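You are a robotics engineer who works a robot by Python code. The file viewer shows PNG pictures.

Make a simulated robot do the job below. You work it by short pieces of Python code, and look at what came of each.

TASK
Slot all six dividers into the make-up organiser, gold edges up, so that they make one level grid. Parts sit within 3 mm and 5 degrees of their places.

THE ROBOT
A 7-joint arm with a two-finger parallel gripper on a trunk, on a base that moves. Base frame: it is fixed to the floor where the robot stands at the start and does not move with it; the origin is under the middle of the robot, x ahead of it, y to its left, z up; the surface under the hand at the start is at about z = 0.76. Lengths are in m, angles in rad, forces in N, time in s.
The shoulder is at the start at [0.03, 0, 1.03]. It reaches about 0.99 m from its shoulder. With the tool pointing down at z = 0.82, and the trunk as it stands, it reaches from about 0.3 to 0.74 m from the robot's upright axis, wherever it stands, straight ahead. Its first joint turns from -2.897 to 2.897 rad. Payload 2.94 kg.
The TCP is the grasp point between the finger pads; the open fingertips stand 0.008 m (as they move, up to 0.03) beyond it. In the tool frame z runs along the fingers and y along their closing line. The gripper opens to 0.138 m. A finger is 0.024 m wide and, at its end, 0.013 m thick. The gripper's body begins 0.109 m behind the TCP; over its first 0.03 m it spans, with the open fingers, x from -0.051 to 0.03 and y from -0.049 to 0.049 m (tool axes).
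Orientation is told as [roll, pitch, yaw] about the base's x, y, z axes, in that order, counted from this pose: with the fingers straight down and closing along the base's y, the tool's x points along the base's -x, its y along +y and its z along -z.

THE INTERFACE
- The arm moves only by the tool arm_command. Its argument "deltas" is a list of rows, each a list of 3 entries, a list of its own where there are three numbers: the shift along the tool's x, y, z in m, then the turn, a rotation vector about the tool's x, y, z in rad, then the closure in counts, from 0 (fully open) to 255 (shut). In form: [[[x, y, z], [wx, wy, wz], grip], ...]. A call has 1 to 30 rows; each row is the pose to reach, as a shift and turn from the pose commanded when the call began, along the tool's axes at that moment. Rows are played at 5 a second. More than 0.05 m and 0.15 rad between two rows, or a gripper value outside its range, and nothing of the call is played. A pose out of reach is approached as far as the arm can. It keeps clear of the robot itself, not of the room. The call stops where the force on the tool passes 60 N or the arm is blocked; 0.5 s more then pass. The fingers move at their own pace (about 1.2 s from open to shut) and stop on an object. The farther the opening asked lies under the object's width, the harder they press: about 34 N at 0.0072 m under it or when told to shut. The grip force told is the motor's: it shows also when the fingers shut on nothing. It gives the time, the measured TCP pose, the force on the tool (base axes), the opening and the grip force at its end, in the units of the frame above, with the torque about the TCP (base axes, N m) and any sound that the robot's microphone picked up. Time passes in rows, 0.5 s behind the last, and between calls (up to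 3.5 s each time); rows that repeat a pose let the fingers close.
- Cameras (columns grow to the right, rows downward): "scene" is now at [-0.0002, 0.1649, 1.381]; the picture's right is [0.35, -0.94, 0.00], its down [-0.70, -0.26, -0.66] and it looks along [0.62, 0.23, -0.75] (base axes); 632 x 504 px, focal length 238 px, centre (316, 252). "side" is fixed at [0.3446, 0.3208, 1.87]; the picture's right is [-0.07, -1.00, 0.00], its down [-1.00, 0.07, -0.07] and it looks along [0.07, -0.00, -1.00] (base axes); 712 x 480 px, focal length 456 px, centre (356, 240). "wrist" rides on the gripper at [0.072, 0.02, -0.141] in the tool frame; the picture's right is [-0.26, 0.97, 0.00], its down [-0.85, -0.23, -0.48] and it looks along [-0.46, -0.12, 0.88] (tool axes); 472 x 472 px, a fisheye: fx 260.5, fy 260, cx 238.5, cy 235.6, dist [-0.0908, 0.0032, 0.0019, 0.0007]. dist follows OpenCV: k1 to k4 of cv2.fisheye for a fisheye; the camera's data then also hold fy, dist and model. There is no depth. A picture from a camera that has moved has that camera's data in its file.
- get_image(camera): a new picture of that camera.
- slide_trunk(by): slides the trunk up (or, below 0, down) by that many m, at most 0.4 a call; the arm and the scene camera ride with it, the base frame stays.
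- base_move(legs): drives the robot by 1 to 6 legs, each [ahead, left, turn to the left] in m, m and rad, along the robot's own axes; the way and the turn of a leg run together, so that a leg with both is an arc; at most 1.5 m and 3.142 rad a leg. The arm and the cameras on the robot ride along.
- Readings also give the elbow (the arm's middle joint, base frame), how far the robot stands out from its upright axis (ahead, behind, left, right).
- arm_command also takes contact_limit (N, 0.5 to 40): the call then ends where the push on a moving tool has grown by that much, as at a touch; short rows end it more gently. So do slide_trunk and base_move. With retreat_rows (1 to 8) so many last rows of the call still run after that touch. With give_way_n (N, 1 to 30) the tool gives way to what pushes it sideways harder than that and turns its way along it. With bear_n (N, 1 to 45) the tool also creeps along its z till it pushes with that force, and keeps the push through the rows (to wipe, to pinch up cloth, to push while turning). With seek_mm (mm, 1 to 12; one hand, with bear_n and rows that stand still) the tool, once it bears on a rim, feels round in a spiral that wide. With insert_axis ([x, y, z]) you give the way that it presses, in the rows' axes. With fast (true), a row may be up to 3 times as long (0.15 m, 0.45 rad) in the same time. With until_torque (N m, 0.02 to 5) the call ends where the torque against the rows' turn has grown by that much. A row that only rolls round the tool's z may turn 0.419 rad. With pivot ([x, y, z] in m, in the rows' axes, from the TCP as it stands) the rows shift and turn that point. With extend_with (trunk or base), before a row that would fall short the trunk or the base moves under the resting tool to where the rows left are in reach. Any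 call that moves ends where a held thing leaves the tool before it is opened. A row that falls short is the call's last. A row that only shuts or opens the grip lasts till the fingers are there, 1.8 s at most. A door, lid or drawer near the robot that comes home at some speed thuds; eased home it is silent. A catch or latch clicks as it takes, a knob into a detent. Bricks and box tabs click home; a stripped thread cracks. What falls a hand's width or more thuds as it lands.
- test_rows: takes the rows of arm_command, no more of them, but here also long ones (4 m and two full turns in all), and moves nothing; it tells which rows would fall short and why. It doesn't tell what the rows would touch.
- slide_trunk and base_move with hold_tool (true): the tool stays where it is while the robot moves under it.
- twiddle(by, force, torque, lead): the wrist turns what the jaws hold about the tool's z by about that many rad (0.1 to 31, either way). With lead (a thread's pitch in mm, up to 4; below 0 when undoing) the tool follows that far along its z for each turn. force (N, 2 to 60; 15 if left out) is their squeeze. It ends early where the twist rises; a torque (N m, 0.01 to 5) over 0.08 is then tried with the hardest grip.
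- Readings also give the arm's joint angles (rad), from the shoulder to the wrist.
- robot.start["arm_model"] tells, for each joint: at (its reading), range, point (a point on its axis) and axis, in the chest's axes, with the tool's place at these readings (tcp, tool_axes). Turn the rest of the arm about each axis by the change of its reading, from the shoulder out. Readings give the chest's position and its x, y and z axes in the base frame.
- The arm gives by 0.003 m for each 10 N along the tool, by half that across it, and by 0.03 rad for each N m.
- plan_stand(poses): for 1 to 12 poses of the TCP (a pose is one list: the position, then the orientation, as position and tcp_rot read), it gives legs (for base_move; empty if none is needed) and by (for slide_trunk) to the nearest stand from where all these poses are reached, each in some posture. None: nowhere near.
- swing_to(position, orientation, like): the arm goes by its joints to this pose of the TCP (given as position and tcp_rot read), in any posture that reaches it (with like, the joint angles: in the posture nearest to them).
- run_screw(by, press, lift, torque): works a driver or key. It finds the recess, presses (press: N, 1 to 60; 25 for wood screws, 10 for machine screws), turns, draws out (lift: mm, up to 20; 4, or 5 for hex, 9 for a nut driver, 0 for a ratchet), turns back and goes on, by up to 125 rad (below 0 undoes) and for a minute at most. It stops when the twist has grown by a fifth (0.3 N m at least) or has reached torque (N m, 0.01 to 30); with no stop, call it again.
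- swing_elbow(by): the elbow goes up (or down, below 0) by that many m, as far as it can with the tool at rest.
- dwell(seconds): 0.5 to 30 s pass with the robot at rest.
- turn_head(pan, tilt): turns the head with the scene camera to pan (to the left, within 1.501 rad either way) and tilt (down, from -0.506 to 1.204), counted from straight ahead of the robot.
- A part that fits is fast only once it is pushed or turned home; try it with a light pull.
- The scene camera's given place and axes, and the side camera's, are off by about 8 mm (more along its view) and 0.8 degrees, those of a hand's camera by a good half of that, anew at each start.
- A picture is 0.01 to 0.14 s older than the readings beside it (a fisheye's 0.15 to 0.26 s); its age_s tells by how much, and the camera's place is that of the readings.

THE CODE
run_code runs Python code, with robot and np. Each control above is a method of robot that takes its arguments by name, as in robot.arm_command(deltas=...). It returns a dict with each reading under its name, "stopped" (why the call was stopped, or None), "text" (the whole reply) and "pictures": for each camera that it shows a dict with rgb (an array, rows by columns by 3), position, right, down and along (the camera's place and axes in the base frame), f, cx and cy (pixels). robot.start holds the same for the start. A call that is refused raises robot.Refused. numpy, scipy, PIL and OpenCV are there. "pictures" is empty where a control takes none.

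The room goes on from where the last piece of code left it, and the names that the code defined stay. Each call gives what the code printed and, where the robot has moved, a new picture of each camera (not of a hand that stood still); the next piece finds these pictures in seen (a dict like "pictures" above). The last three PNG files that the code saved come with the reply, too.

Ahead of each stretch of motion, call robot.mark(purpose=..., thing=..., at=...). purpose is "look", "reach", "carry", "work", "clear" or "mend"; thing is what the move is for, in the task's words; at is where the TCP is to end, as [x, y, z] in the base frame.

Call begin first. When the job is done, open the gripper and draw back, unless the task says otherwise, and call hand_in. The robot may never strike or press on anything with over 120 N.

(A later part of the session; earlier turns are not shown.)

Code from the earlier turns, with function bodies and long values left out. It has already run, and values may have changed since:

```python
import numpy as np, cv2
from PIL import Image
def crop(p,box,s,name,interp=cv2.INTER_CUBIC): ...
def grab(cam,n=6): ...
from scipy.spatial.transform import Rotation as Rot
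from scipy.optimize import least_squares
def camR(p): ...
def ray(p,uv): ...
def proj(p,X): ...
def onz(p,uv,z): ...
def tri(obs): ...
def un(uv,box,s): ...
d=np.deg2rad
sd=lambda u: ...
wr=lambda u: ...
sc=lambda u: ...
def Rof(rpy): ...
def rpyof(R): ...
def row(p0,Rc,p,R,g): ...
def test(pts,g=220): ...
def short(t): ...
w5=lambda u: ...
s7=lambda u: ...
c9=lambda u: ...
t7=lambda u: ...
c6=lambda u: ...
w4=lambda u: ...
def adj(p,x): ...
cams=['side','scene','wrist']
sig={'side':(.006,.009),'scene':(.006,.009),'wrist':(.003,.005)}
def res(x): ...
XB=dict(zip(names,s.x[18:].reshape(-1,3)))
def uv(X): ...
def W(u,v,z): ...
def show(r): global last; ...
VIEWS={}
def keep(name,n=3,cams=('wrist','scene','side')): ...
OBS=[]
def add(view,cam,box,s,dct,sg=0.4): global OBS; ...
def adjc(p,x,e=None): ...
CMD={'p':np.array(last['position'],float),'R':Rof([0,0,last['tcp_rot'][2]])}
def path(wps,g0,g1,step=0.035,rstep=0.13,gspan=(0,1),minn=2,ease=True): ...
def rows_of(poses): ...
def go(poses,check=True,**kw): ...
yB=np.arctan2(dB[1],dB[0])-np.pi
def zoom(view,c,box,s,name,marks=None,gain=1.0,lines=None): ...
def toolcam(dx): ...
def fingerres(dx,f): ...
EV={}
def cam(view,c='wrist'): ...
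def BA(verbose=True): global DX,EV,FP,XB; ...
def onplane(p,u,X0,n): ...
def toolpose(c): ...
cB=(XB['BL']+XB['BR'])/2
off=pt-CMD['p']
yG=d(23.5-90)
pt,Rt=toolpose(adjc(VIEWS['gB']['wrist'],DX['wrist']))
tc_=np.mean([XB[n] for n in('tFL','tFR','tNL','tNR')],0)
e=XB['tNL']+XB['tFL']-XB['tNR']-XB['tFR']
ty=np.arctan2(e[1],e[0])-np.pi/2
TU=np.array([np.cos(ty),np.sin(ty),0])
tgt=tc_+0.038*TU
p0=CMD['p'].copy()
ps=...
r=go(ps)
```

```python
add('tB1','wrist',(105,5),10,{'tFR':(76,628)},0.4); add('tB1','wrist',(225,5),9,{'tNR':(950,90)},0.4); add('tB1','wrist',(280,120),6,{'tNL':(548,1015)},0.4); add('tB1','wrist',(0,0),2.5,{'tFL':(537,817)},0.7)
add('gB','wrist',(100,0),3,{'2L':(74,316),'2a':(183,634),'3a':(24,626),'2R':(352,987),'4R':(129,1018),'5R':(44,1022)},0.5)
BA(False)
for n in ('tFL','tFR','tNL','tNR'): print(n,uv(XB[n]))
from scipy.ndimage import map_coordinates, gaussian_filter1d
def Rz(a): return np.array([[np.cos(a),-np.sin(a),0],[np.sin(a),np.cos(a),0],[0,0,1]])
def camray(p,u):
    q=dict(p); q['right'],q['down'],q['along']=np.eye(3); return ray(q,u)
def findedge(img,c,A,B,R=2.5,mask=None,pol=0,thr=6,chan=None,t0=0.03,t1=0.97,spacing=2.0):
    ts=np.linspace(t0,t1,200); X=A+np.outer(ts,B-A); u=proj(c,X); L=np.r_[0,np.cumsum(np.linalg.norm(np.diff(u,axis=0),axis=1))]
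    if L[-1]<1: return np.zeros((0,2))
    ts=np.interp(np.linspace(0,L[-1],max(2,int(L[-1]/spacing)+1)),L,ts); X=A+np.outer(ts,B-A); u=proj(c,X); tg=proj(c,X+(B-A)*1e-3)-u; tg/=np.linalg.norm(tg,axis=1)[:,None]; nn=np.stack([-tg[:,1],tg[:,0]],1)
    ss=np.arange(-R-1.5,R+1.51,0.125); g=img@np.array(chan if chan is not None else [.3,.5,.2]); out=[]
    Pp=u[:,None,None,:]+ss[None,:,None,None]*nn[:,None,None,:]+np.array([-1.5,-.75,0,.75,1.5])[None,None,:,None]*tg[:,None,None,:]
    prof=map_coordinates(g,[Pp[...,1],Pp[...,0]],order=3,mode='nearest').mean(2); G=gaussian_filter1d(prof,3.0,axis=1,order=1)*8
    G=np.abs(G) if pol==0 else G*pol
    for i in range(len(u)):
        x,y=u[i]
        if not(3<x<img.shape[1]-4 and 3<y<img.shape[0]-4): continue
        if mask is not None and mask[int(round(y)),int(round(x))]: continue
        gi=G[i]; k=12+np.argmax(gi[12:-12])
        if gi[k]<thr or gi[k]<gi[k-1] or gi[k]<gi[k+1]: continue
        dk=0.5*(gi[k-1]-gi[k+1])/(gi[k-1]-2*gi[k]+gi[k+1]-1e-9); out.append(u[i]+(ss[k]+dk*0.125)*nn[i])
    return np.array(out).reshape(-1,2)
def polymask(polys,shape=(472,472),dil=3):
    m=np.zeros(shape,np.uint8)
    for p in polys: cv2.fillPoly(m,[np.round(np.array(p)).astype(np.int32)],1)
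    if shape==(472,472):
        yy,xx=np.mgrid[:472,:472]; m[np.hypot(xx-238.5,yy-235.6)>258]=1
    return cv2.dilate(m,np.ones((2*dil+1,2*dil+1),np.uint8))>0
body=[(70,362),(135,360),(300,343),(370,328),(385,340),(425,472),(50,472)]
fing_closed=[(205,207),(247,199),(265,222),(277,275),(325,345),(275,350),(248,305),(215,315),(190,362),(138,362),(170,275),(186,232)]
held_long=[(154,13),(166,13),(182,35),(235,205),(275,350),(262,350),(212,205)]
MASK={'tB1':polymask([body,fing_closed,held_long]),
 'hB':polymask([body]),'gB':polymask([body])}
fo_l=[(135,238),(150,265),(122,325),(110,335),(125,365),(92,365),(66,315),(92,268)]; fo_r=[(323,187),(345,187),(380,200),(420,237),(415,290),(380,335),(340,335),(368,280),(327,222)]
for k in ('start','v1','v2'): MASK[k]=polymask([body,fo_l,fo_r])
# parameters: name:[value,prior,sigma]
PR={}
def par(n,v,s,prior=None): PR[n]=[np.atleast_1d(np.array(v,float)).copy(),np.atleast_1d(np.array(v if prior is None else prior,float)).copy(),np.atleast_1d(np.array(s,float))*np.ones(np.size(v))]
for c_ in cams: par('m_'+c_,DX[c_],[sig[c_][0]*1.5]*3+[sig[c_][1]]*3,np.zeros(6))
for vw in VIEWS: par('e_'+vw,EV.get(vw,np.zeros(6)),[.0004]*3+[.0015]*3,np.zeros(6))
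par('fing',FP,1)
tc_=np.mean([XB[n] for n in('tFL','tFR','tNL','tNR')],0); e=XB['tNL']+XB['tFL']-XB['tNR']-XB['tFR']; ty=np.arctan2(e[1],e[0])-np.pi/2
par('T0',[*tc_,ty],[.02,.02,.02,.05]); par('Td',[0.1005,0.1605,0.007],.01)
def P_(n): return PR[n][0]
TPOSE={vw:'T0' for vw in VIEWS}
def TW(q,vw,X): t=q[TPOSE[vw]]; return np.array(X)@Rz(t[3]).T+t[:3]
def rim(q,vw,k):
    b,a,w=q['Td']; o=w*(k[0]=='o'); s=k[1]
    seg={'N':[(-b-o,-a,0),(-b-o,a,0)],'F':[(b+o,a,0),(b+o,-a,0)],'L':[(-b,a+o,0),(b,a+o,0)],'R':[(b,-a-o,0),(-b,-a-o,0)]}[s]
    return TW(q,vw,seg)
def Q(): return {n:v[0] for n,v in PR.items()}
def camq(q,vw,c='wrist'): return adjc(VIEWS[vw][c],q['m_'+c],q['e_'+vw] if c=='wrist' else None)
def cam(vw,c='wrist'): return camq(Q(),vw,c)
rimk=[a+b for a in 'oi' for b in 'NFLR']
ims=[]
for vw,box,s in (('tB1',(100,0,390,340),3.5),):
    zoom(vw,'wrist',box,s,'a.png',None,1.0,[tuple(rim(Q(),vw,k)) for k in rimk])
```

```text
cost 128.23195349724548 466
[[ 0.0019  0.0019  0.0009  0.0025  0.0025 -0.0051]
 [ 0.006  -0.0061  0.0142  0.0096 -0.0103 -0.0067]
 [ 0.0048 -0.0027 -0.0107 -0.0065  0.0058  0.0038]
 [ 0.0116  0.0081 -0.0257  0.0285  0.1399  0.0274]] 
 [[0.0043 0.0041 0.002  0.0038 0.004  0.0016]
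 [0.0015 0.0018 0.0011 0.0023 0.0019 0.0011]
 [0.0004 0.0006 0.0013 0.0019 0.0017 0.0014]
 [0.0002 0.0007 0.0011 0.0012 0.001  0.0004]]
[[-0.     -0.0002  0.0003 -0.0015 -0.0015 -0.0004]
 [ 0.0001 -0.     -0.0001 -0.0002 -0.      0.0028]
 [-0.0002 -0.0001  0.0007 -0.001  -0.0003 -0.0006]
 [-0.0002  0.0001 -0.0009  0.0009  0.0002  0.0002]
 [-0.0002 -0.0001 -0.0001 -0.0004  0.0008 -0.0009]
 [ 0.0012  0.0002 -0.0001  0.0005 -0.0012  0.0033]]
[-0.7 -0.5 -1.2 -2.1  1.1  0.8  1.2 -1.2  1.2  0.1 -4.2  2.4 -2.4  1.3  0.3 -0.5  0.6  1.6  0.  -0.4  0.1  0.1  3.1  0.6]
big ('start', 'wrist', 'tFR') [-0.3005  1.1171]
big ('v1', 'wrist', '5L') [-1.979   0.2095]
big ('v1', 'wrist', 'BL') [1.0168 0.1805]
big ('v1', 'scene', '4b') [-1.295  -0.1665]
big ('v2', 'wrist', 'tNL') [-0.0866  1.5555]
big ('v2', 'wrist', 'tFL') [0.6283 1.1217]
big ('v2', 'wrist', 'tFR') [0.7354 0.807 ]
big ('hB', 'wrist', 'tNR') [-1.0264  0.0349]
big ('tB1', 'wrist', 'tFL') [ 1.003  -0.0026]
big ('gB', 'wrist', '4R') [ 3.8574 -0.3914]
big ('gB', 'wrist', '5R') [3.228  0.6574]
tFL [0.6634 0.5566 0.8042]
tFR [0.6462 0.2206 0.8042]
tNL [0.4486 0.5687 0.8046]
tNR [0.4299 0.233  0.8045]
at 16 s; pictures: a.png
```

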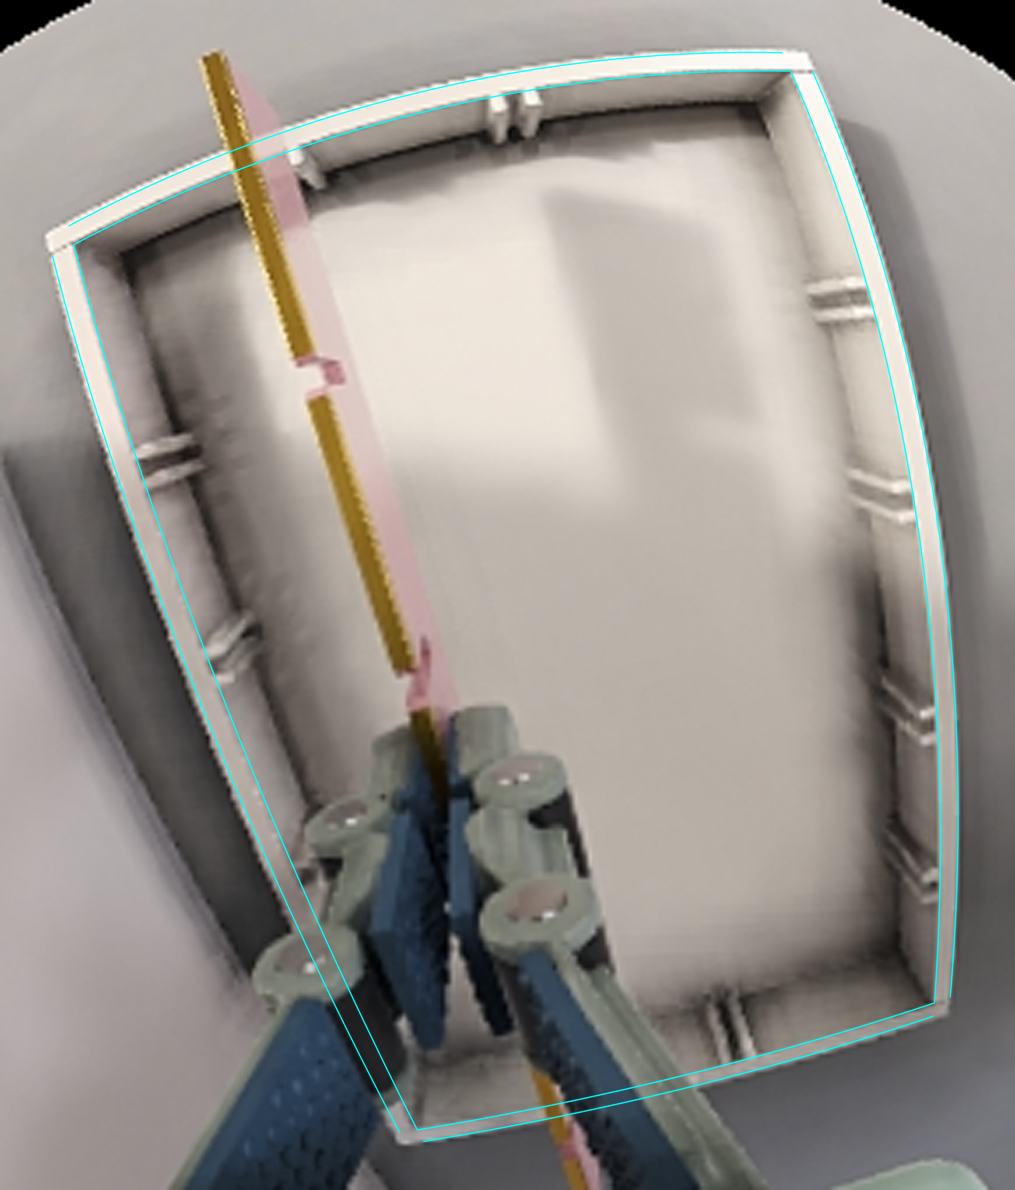

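```python
OBS=[o for o in OBS if not(o[0]=='gB' and o[2] in('4R','5R'))]
RP=[n for n in XB if n[0]!='t']
for n in RP: par('p_'+n,XB[n],1)
par('zr',0.814,1)
EDG={}  # key:(view,cam,segfun,rays,uv,sigma,frame)
PTS={}  # key:(view,cam,fun,uv,sigma,frame)
def addedge(key,vw,c,fun,bright=None,frame='w',sg=0.2,mask='auto',minn=4,**kw):
    q=Q(); cc=camq(q,vw,c) if frame=='w' else toolcam(q['m_wrist']); A,B=fun(q); pol=kw.pop('pol',0)
    if bright is not None:
        m=(A+B)/2; u=proj(cc,[m,m+(B-A)*1e-3,m+np.array(bright)*1e-3]); tg=u[1]-u[0]; pol=np.sign((u[2]-u[0])@np.array([-tg[1],tg[0]]))
    if isinstance(mask,str): mask=MASK.get(vw) if c=='wrist' else None
    u=findedge(VIEWS[vw][c]['f32'],cc,A,B,mask=mask,pol=pol,**kw)
    EDG.pop(key,None)
    if len(u)>=minn: EDG[key]=(vw,c,fun,camray(cc,u),u,sg*np.sqrt(max(1,len(u)/6)),frame)
    return len(u)
def edgeres(e,q,cc):
    A,B=e[2](q); n=np.cross(A-cc['position'],B-cc['position'])@camR(cc); n/=np.linalg.norm(n); return e[3]@n*cc['f']
def solve(free,usepts=True,views=None,quiet=False,extra=None):
    free=[n for n in free if n in PR]; sz=[len(PR[n][0]) for n in free]; ix=np.r_[0,np.cumsum(sz)]
    obs=[o for o in OBS if o[2] in RP] if usepts else []
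    groups={}
    for o in obs: groups.setdefault((o[0],o[1]),[]).append(o)
    G=[(k,['p_'+o[2] for o in g],np.array([o[3] for o in g]),np.array([o[4] for o in g])) for k,g in groups.items()]
    E=[e for e in EDG.values() if views is None or e[0] in views]; PP=[e for e in PTS.values() if views is None or e[0] in views]
    def rob(r,k): return r/np.sqrt(np.sqrt(1+(r/k)**2))
    def res(x):
        q=Q()
        for n,a,b in zip(free,ix[:-1],ix[1:]): q[n]=x[a:b]
        C={}
        def gc(vw,c,fr='w'):
            k=(vw,c) if fr=='w' else 't'
            if k not in C: C[k]=camq(q,vw,c) if fr=='w' else toolcam(q['m_wrist'])
            return C[k]
        r=[(q[n]-PR[n][1])/PR[n][2] for n in free]
        for (vw,c),ns,u,sg in G: r.append((rob(proj(gc(vw,c),[q[n] for n in ns])-u,0.6)/sg[:,None]).ravel())
        if usepts:
            r.append(np.array([(q['p_'+n][2]-q['zr'][0])/.0005 for n in RP if n[0]!='b'])); r.append(rob(np.array(fingerres(q['m_wrist'],q['fing'])),1.0))
        for e in E: r.append(rob(edgeres(e,q,gc(e[0],e[1],e[6])),0.35)/e[5])
        for e in PP: r.append(rob(proj(gc(e[0],e[1],e[5]),e[2](q))[0]-e[3],0.6)/e[4])
        if extra: r.append(np.array(extra(q)))
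        return np.concatenate(r)
    s=least_squares(res,np.concatenate([PR[n][0] for n in free]),x_scale=0.01,max_nfev=40)
    sdv=np.sqrt(np.diag(np.linalg.inv(s.jac.T@s.jac)))
    for n,a,b in zip(free,ix[:-1],ix[1:]):
        PR[n][0]=s.x[a:b]
        if not quiet and not n.startswith('p_'): print(n,(s.x[a:b]*1000).round(2),'+-',(sdv[a:b]*1000).round(2))
    for c_ in cams: DX[c_]=PR['m_'+c_][0]
    print('cost',s.cost,len(s.fun))
def report(views=None):
    q=Q(); out=[]
    for k,e in EDG.items():
        if views is None or e[0] in views:
            r=edgeres(e,q,camq(q,e[0],e[1]) if e[6]=='w' else toolcam(q['m_wrist'])); out.append('%s n%d %.2f/%.2f'%(k,len(r),np.median(r),r.std()))
    for k,e in PTS.items():
        if views is None or e[0] in views:
            out.append('%s %s'%(k,(proj(camq(q,e[0],e[1]) if e[5]=='w' else toolcam(q['m_wrist']),e[2](q))[0]-e[3]).round(2)))
    print('; '.join(out))
def rimedges(vw,c='wrist',ks=None,R=1.8,sg=0.2,**kw):
    for k in (ks or rimk):
        out={'N':(-1,0,0),'F':(1,0,0),'L':(0,1,0),'R':(0,-1,0)}[k[1]]; b=Rz(P_(TPOSE[vw])[3])@np.array(out)*(1 if k[0]=='i' else -1)
        addedge(f'{vw}.{c[:2]}.{k}',vw,c,lambda q,k=k,vw=vw:rim(q,vw,k),bright=b,R=R,sg=sg,**kw)
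def showedges(vw,c,box,s,name,gain=1.0,lines=None):
    q=Q(); o=zoom(vw,c,box,s,None,None,gain,lines)
    for e in EDG.values():
        if e[0]==vw and e[1]==c:
            for u in e[4]:
                p=(u-box[:2]+.5)*s-.5; cv2.circle(o,tuple(np.round(p*16).astype(int)),20,(255,0,0),-1,cv2.LINE_AA,4)
    Image.fromarray(o).save(name)
import time; t=time.time()
ALLP=lambda:list(PR)
for it in range(2):
    rimedges('tB1'); rimedges('hB',ks=['oN','oL','iL','oR','iR']); rimedges('gB',ks=['oN','oR','iR'])
    rimedges('start','side',sg=0.25,R=1.3)
    for vw in ('start','v1','v2'): rimedges(vw,ks=['oL','iR','iF','oN'],sg=0.35,R=1.2)
    solve(ALLP(),quiet=it==0)
print(time.time()-t); report()
showedges('tB1','wrist',(100,0,390,340),3.5,'a.png')
showedges('hB','wrist',(370,45,472,320),4,'b.png')
```

```text
cost 156.8501576495789 2157
m_side [ 2.99  4.78  1.34  5.59  1.4  -5.85] +- [3.74 3.28 1.73 2.97 3.45 1.27]
m_scene [  6.48  -6.75  14.4    9.33 -10.62  -6.55] +- [1.78 2.42 1.08 3.55 2.4  1.23]
m_wrist [ 5.2  -3.07 -9.82 -7.66  4.49  2.26] +- [0.24 0.45 0.98 0.94 0.99 1.16]
e_start [-0.13 -0.1   0.6   0.04 -2.48  0.01] +- [0.34 0.35 0.34 0.96 0.9  0.94]
e_v1 [ 0.18 -0.03 -0.04  0.58 -0.46  0.99] +- [0.35 0.36 0.37 1.01 0.94 0.98]
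e_v2 [-0.23 -0.1   0.46 -0.54  0.14  0.46] +- [0.35 0.36 0.36 0.97 0.93 0.94]
e_hB [-0.04  0.22 -0.38  1.59  0.34 -0.19] +- [0.29 0.31 0.27 1.07 0.95 0.8 ]
e_gB [ 0.42 -0.08 -0.73 -0.63  0.42 -0.09] +- [0.32 0.32 0.29 1.1  1.06 1.  ]
e_tB1 [-0.34 -0.1   0.11 -1.29  0.9   0.11] +- [0.37 0.38 0.29 1.07 1.11 1.04]
fing [ 11.48   8.14 -25.57  28.89 139.07  27.31] +- [0.2  0.71 0.98 1.14 0.71 0.42]
T0 [713.86 462.01 804.2  318.86] +- [0.42 0.38 1.1  1.42]
Td [100.37 160.48   7.8 ] +- [0.15 0.21 0.07]
zr [815.53] +- [1.07]
cost 157.9760402448007 2230
26.244312524795532
tB1.wr.oN n129 0.00/0.15; tB1.wr.oF n89 0.09/0.19; tB1.wr.oL n41 -0.06/0.12; tB1.wr.oR n86 0.19/0.16; tB1.wr.iN n129 -0.02/0.17; tB1.wr.iF n84 -0.14/0.27; tB1.wr.iL n43 0.09/0.23; tB1.wr.iR n87 -0.15/0.14; hB.wr.oN n114 0.04/0.14; hB.wr.oL n7 -0.19/0.04; hB.wr.iL n6 0.34/0.49; hB.wr.oR n37 0.05/0.07; hB.wr.iR n36 -0.06/0.07; gB.wr.oN n116 0.07/0.14; gB.wr.oR n28 0.07/0.03; gB.wr.iR n27 -0.06/0.07; start.si.oN n64 -0.02/0.08; start.si.oF n63 -0.06/0.08; start.si.oL n39 -0.09/0.04; start.si.oR n39 -0.05/0.07; start.si.iN n64 0.10/0.10; start.si.iF n53 0.12/0.18; start.si.iL n37 0.11/0.12; start.si.iR n39 0.06/0.07; start.wr.oL n6 -0.08/0.06; start.wr.iR n26 0.05/0.17; start.wr.iF n12 0.19/0.08; start.wr.oN n30 -0.10/0.17; v1.wr.oL n20 -0.70/0.47; v1.wr.iR n22 -0.25/0.10; v1.wr.oN n56 -0.19/0.22; v2.wr.oL n22 0.13/0.54; v2.wr.iR n13 -0.26/0.12; v2.wr.iF n51 0.18/0.22; v2.wr.oN n43 -0.28/0.33
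at 16 s; pictures: a.png, b.png
```

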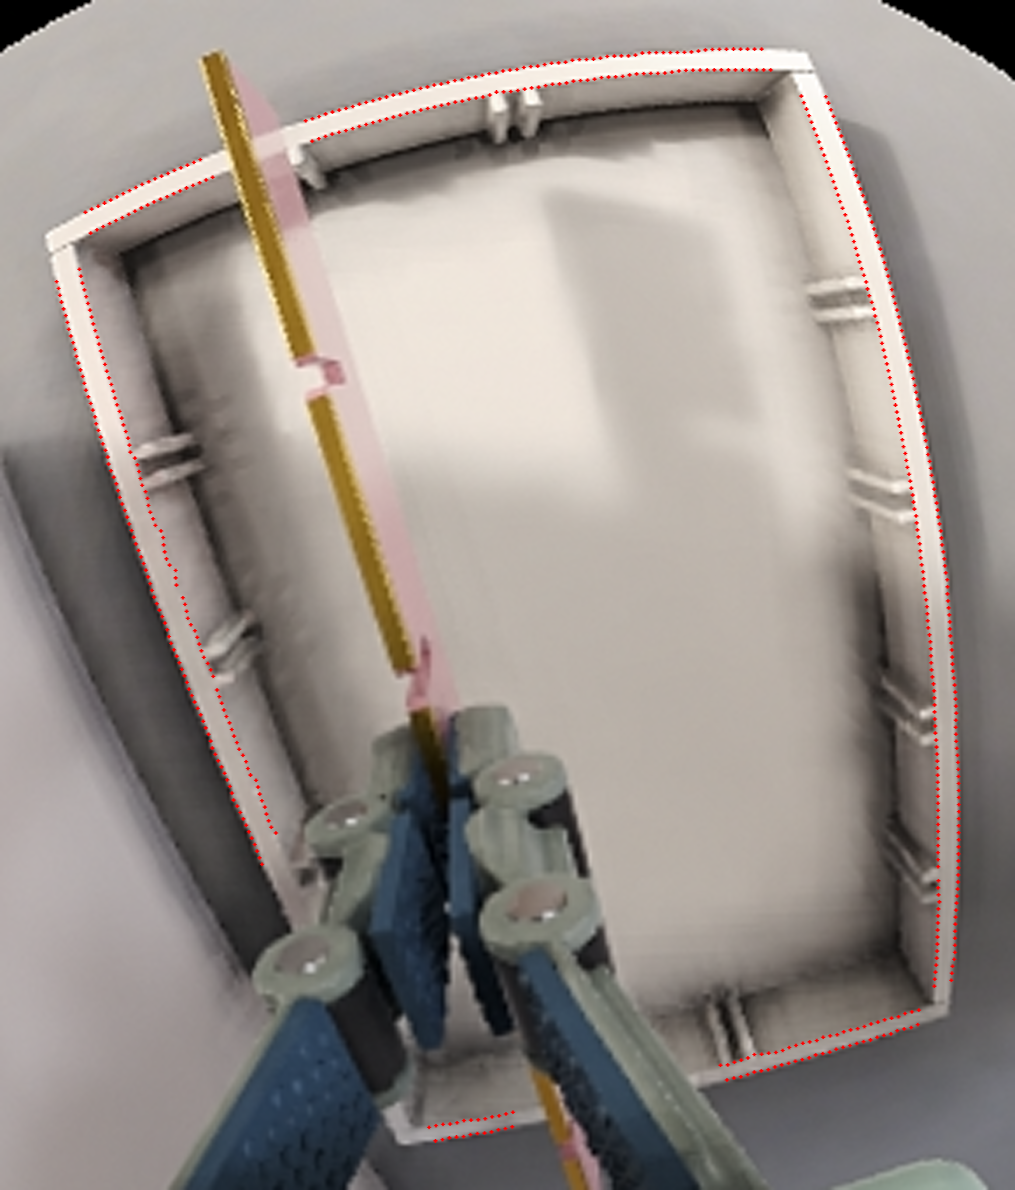

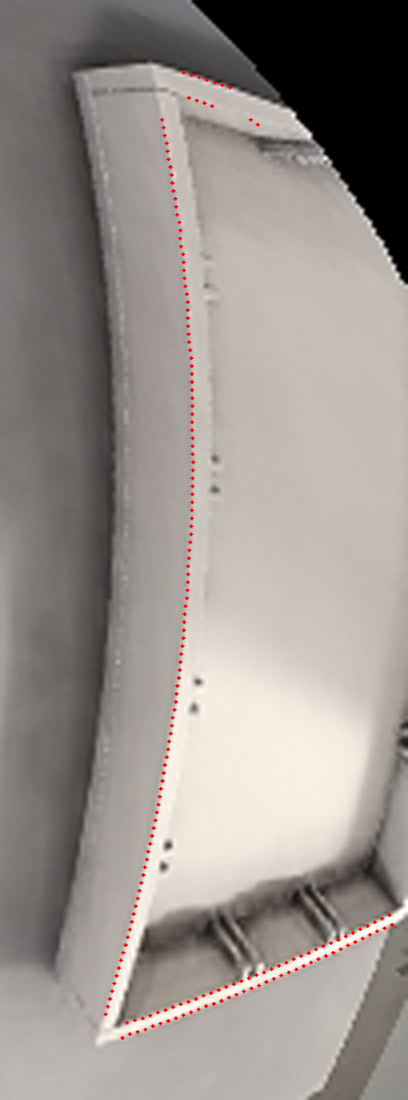

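```python
def rect(vw,c,fun,xr,yr,ppm=16,gain=1.0,tick=5,cc=None):
    """fun(x,y) in mm -> 3D points; picture x to the right, y downward"""
    xs=np.arange(xr[0],xr[1],1/ppm)+.5/ppm; ys=np.arange(yr[0],yr[1],1/ppm)+.5/ppm; X,Y=np.meshgrid(xs,ys)
    u=proj(cc or cam(vw,c),fun(X.ravel(),Y.ravel())).astype(np.float32)
    o=cv2.remap(VIEWS[vw][c]['f32']*gain,u[:,0].reshape(X.shape),u[:,1].reshape(X.shape),cv2.INTER_CUBIC); o=np.ascontiguousarray(np.clip(o,0,255).astype(np.uint8))
    for x in range(int(np.ceil(xr[0])),int(xr[1])+1):
        px=int((x-xr[0])*ppm)
        if x%tick==0: cv2.line(o,(px,0),(px,14),(255,0,0),1); cv2.putText(o,str(x),(px-12,26),0,0.4,(255,0,0),1)
        elif ppm>=6: cv2.line(o,(px,0),(px,6),(255,0,0),1)
    for y in range(int(np.ceil(yr[0])),int(yr[1])+1):
        py=int((y-yr[0])*ppm)
        if y%tick==0: cv2.line(o,(0,py),(14,py),(255,0,0),1); cv2.putText(o,str(y),(16,py+4),0,0.4,(255,0,0),1)
        elif ppm>=6: cv2.line(o,(0,py),(6,py),(255,0,0),1)
    return o
def topf(vw,z=0): return lambda x,y:TW(Q(),vw,np.stack([x,y,0*x+z],1)/1000)
def topf2(vw,z=0): return lambda y,x:TW(Q(),vw,np.stack([x,y,0*x+z],1)/1000)
def tile(ims,nc,name):
    h=max(i.shape[0] for i in ims)+4; w=max(i.shape[1] for i in ims)+4; nr=-(-len(ims)//nc); o=np.zeros((nr*h,nc*w,3),np.uint8)
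    for k,i in enumerate(ims): o[k//nc*h:k//nc*h+i.shape[0],k%nc*w:k%nc*w+i.shape[1]]=i
    Image.fromarray(o).save(name)
vw='tB1'
ims=[rect(vw,'wrist',topf(vw),(x-13,x+13),(-170,-144)) for x in (-23,38)]+[rect(vw,'wrist',topf(vw),(-36,-10),(144,170),gain=1.2)]
ims+=[rect('hB','wrist',topf('hB'),(x-13,x+13),(-170,-144)) for x in (-23,38)]
tile(ims,3,'a.png')
ims=[rect(vw,'wrist',topf2(vw),(y-12,y+12),(-110,-86),ppm=13) for y in (-87,-26,45,105)]+[rect(vw,'wrist',topf2(vw),(y-12,y+12),(86,110),ppm=13) for y in (-87,-26)]
tile(ims,4,'b.png')
```

```text
at 16 s; pictures: a.png, b.png
```

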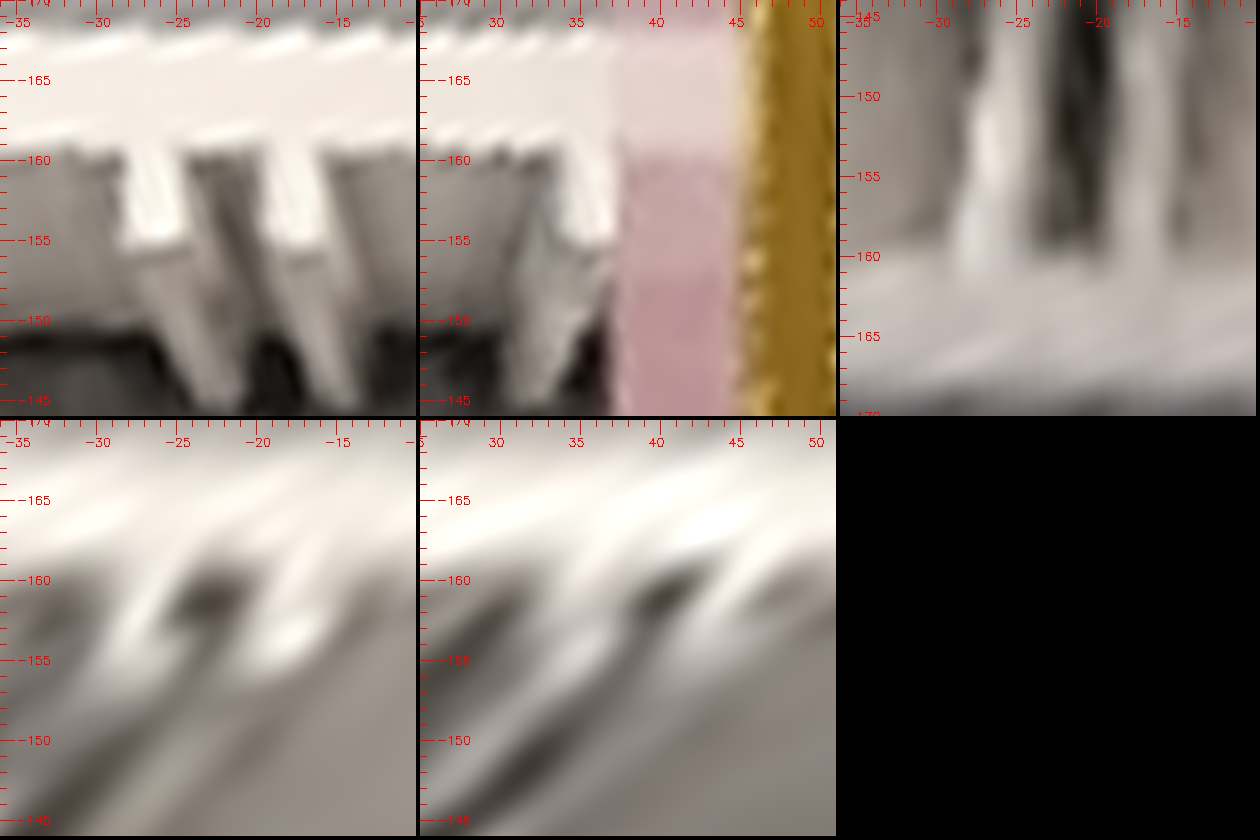

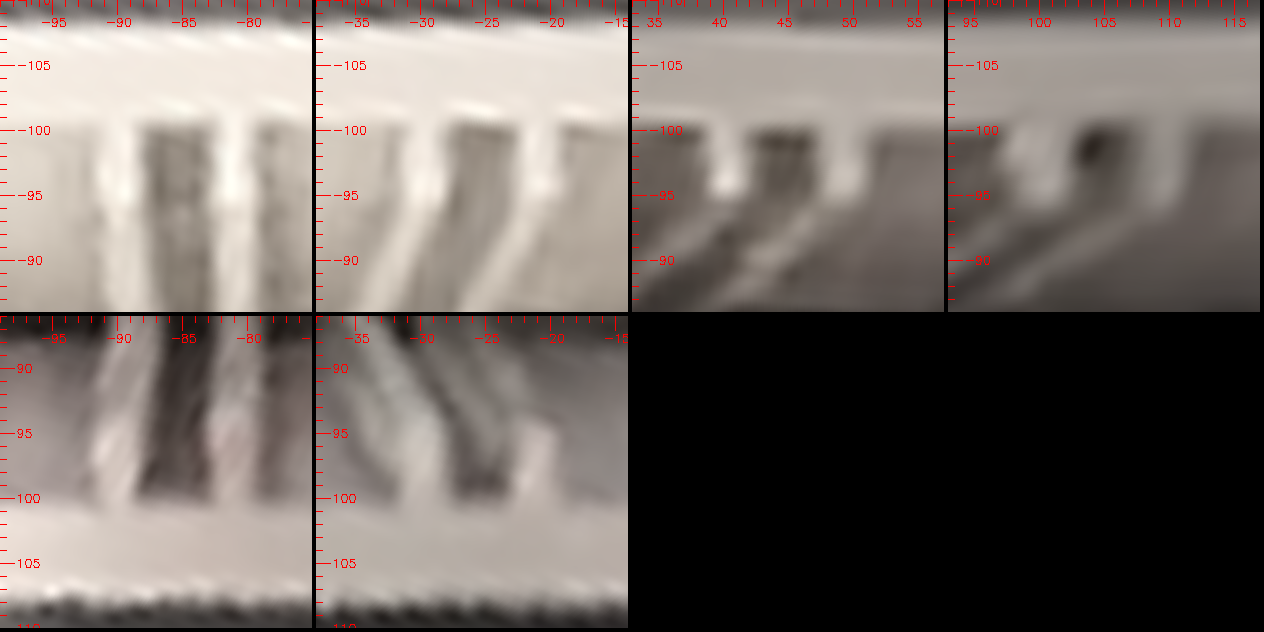

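```python
def tpose(vw): return toolpose(cam(vw))
for vw in ('hB','gB','tB1'):
    p,R=tpose(vw); print(vw,p,np.rad2deg(rpyof(R)),VIEWS[vw]['r']['position'],np.rad2deg(VIEWS[vw]['r']['tcp_rot']))
p,R=tpose('gB')
for n in('BL','BR'): print(n,R.T@(P_('p_'+n)-p)*1000)
print([ (k,np.linalg.norm(P_('p_'+k+'L')-P_('p_'+k+'R'))) for k in 'AB2345'])
tcm=toolcam(DX['wrist']); print(tcm['position'])
zt=5.0
tf=lambda x,y:np.stack([x,y,0*x+zt],1)/1000
ims=[]
for vw in ('gB','tB1'):
    ims+=[rect(vw,'wrist',tf,(x-13,x+13),(-10,16),ppm=12,cc=tcm,gain=1.2) for x in (157,85,25,-105)]
tile(ims,4,'a.png')
sf=lambda x,z:np.stack([x,0*x+2.1,z],1)/1000
tile([rect(vw,'wrist',sf,(5,175),(-10,70),ppm=7,cc=tcm,gain=1.1,tick=10) for vw in ('gB','tB1')],1,'b.png')
```

```text
hB [0.4022 0.3947 0.8787] [  0.2559  -0.2246 -66.268 ] [0.4021, 0.3949, 0.8789] [  0.2865  -0.2292 -66.2912]
gB [0.3955 0.3916 0.8206] [  0.3547  -0.2939 -66.5238] [0.3951, 0.3909, 0.8199] [  0.2865  -0.3438 -66.4058]
tB1 [0.7477 0.4716 0.885 ] [  0.0895   0.1456 108.1719] [0.748, 0.4707, 0.8854] [ -0.0573   0.2292 108.1171]
BL [160.5489   1.5286   4.5303]
BR [-158.1729    2.0473    5.9195]
[('A', np.float64(0.3186116931114955)), ('B', np.float64(0.31872522681620225)), ('2', np.float64(0.19841673946705674)), ('3', np.float64(0.19908684599042817)), ('4', np.float64(0.1991963978536493)), ('5', np.float64(0.1989700173510566))]
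[ 0.0777  0.0273 -0.148 ]
at 16 s; pictures: a.png, b.png
```

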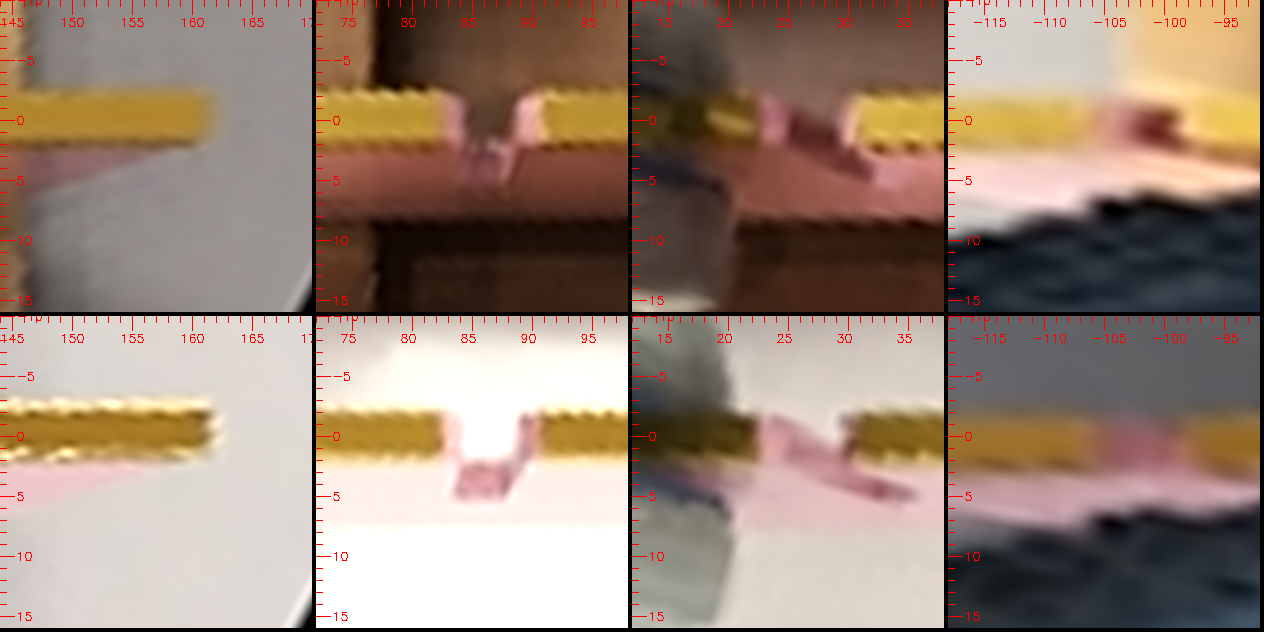

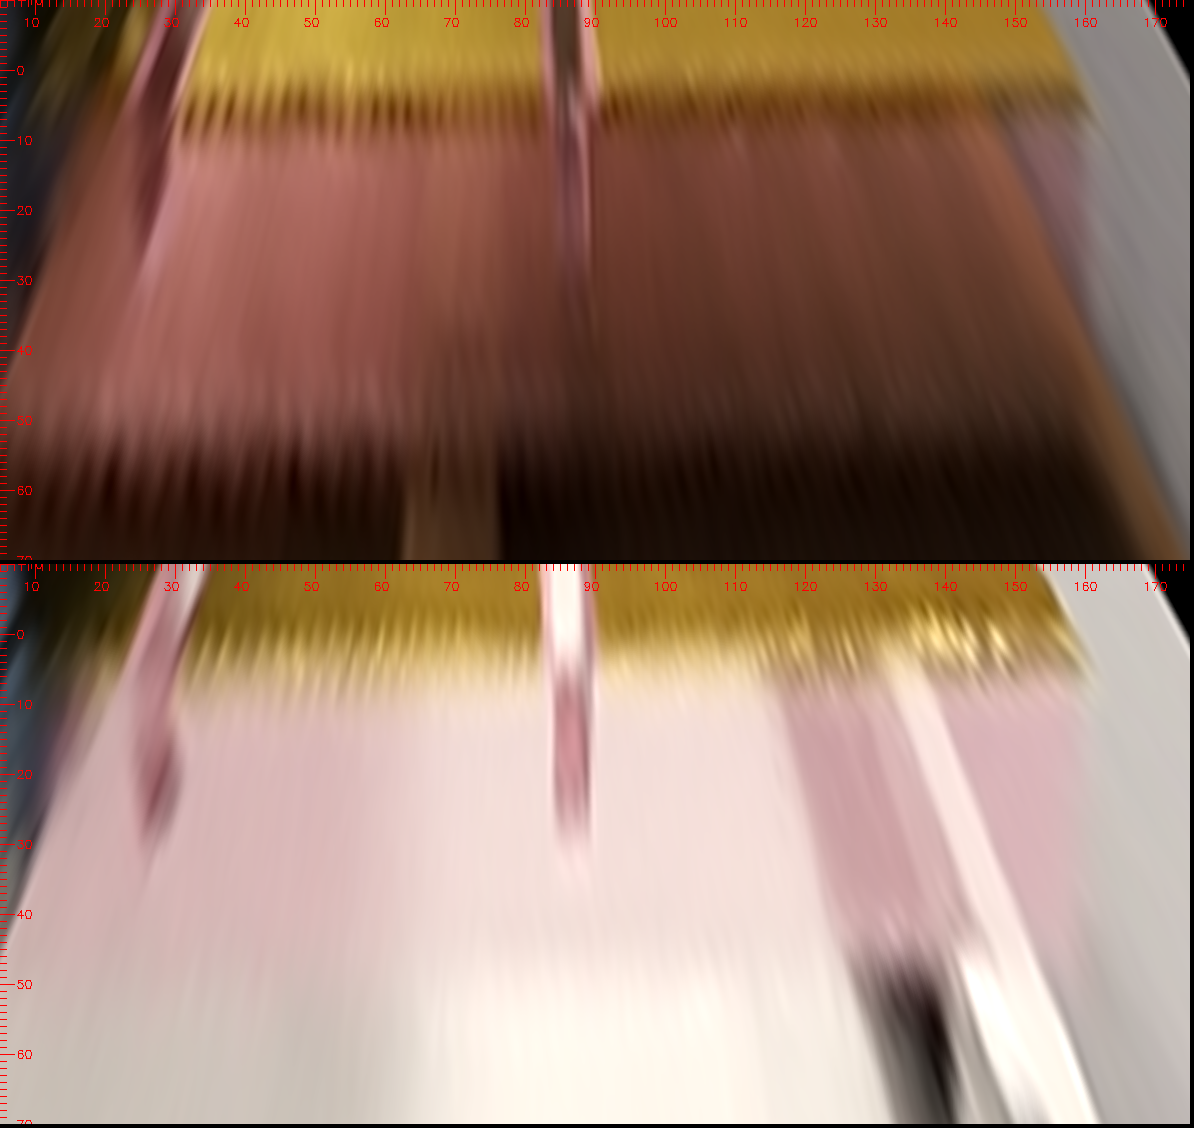

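```python
par('Dd',[0.1595,0.0021,0.046,0.002,0.0042],[.001,.0003,.004,.0015,.001])  # half length, half thickness, height, gold band, half gap
par('gy',[-0.085,-0.025,0.045,0.105],0.0004); par('gx',[-0.022,0.040],0.0004)
par('H_B',[0.002,0,0.005,0,0.004,0],[.003,.001,.0007,.02,.003,.01])
def HT(q,h,X): t=q[h]; return np.array(X,float)@Rot.from_rotvec(t[3:]).as_matrix().T+t[:3]
def toolq(q,vw):
    c=camq(q,vw); tc=toolcam(q['m_wrist']); Rt=camR(c)@camR(tc).T; return c['position']-Rt@tc['position'],Rt
def HW(q,h,vw,X): p,R=toolq(q,vw); return HT(q,h,X)@R.T+p
YEL=[.5,.5,-1]; PNK=[1,-1,0]
def heldedges(vw,h,Lf,slots,spans,bot,R=1.6,end=True):
    for k in [k for k in EDG if k.startswith(vw+'.h')]: del EDG[k]
    for i,(a,b) in enumerate(spans):
        addedge(f'{vw}.hl{i}',vw,'wrist',lambda q,a=a,b=b:HT(q,h,[(a,-q['Dd'][1],0),(b,-q['Dd'][1],0)]),bright=(0,1,0),frame='t',mask=None,chan=YEL,R=R,t0=0,t1=1)
        addedge(f'{vw}.hr{i}',vw,'wrist',lambda q,a=a,b=b:HT(q,h,[(a,q['Dd'][1],q['Dd'][3]),(b,q['Dd'][1],q['Dd'][3])]),bright=(0,-1,0),frame='t',mask=None,chan=[-.2,1.2,-1],R=R,t0=0,t1=1)
    for i,(a,b) in enumerate(bot):
        addedge(f'{vw}.hb{i}',vw,'wrist',lambda q,a=a,b=b:HT(q,h,[(a,q['Dd'][1],q['Dd'][2]),(b,q['Dd'][1],q['Dd'][2])]),bright=(0,-1,0),frame='t',mask=None,chan=PNK,thr=2,R=R,t0=0,t1=1,sg=0.3)
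    if end:
        addedge(f'{vw}.he',vw,'wrist',lambda q:HT(q,h,[(Lf(q),-0.001,0),(Lf(q),0.001,0)]),bright=(-1,0,0),frame='t',mask=None,chan=YEL,R=R,t0=0,t1=1,spacing=0.8,minn=2,sg=0.35)
        addedge(f'{vw}.hv',vw,'wrist',lambda q:HT(q,h,[(Lf(q),q['Dd'][1],0.008),(Lf(q),q['Dd'][1],0.036)]),bright=(-1,0,0),frame='t',mask=None,chan=PNK,thr=2,R=R,t0=0,t1=1,sg=0.35)
    for i,(sf_,gk) in enumerate(slots):
        for sgn in (-1,1):
            addedge(f'{vw}.hs{i}{sgn:+d}',vw,'wrist',lambda q,sf_=sf_,sgn=sgn,gk=gk:HT(q,h,[(sf_(q)+sgn*gk(q),-0.001,0),(sf_(q)+sgn*gk(q),0.001,0)]),bright=(sgn,0,0),frame='t',mask=None,chan=[-.2,1.2,-1],R=R,t0=0,t1=1,spacing=0.8,minn=2,sg=0.4)
gup=lambda q:q['Dd'][4]
def Bedges(vw): heldedges(vw,'H_B',lambda q:q['Dd'][0],[(lambda q:-q['gy'][0],gup),(lambda q:-q['gy'][1],gup),(lambda q:-q['gy'][3],gup)],[(0.032,0.079),(0.091,0.156),(-0.099,-0.075),(-0.135,-0.111)],[(0.015,0.150)])
for it in range(2):
    Bedges('tB1'); solve(['H_B','Dd'],usepts=False,views=['tB1'],quiet=it==0)
report(['tB1'])
def heldbox(h,vw,L,y=1):
    q=Q(); _,th,hh=q['Dd'][:3]; c=HW(q,h,vw,[(L,y*th,0),(-L,y*th,0),(-L,y*th,hh),(L,y*th,hh)]); return [(c[i],c[(i+1)%4]) for i in range(4)]
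showedges('tB1','wrist',(140,5,290,355),3.5,'a.png')
zoom('tB1','scene',(360,190,505,295),8,'b.png',None,1.0,heldbox('H_B','tB1',0.1595)+[tuple(rim(Q(),'tB1',k)) for k in rimk[:4]])
zoom('tB1','side',(195,48,378,198),6,'c.png',None,1.0,heldbox('H_B','tB1',0.1595))
```

```text
cost 34.70611504326817 1005
H_B [ 1.62  0.01  5.42  3.8   6.95 -2.42] +- [0.07 0.1  0.21 7.48 1.91 0.42]
Dd [159.36   1.99  47.89   2.22   4.19] +- [0.29 0.09 2.1  0.99 0.06]
cost 35.19405749599738 1005
tB1.wr.oN n129 0.00/0.15; tB1.wr.oF n89 0.09/0.19; tB1.wr.oL n41 -0.06/0.12; tB1.wr.oR n86 0.19/0.16; tB1.wr.iN n129 -0.02/0.17; tB1.wr.iF n84 -0.14/0.27; tB1.wr.iL n43 0.09/0.23; tB1.wr.iR n87 -0.15/0.14; tB1.hl0 n37 0.05/0.07; tB1.hr0 n37 0.13/0.11; tB1.hl1 n42 -0.29/0.17; tB1.hr1 n42 0.05/0.07; tB1.hl2 n10 0.19/0.13; tB1.hr2 n9 -0.05/0.15; tB1.hl3 n8 0.00/0.03; tB1.hr3 n8 -0.15/0.02; tB1.hb0 n78 0.03/0.14; tB1.he n4 -0.04/0.07; tB1.hv n7 0.08/0.07; tB1.hs0-1 n5 -0.04/0.06; tB1.hs0+1 n5 0.01/0.05; tB1.hs1-1 n4 0.09/0.04; tB1.hs1+1 n4 -0.01/0.15; tB1.hs2-1 n3 -0.12/0.05; tB1.hs2+1 n3 0.01/0.03
at 16 s; pictures: a.png, b.png, c.png
```

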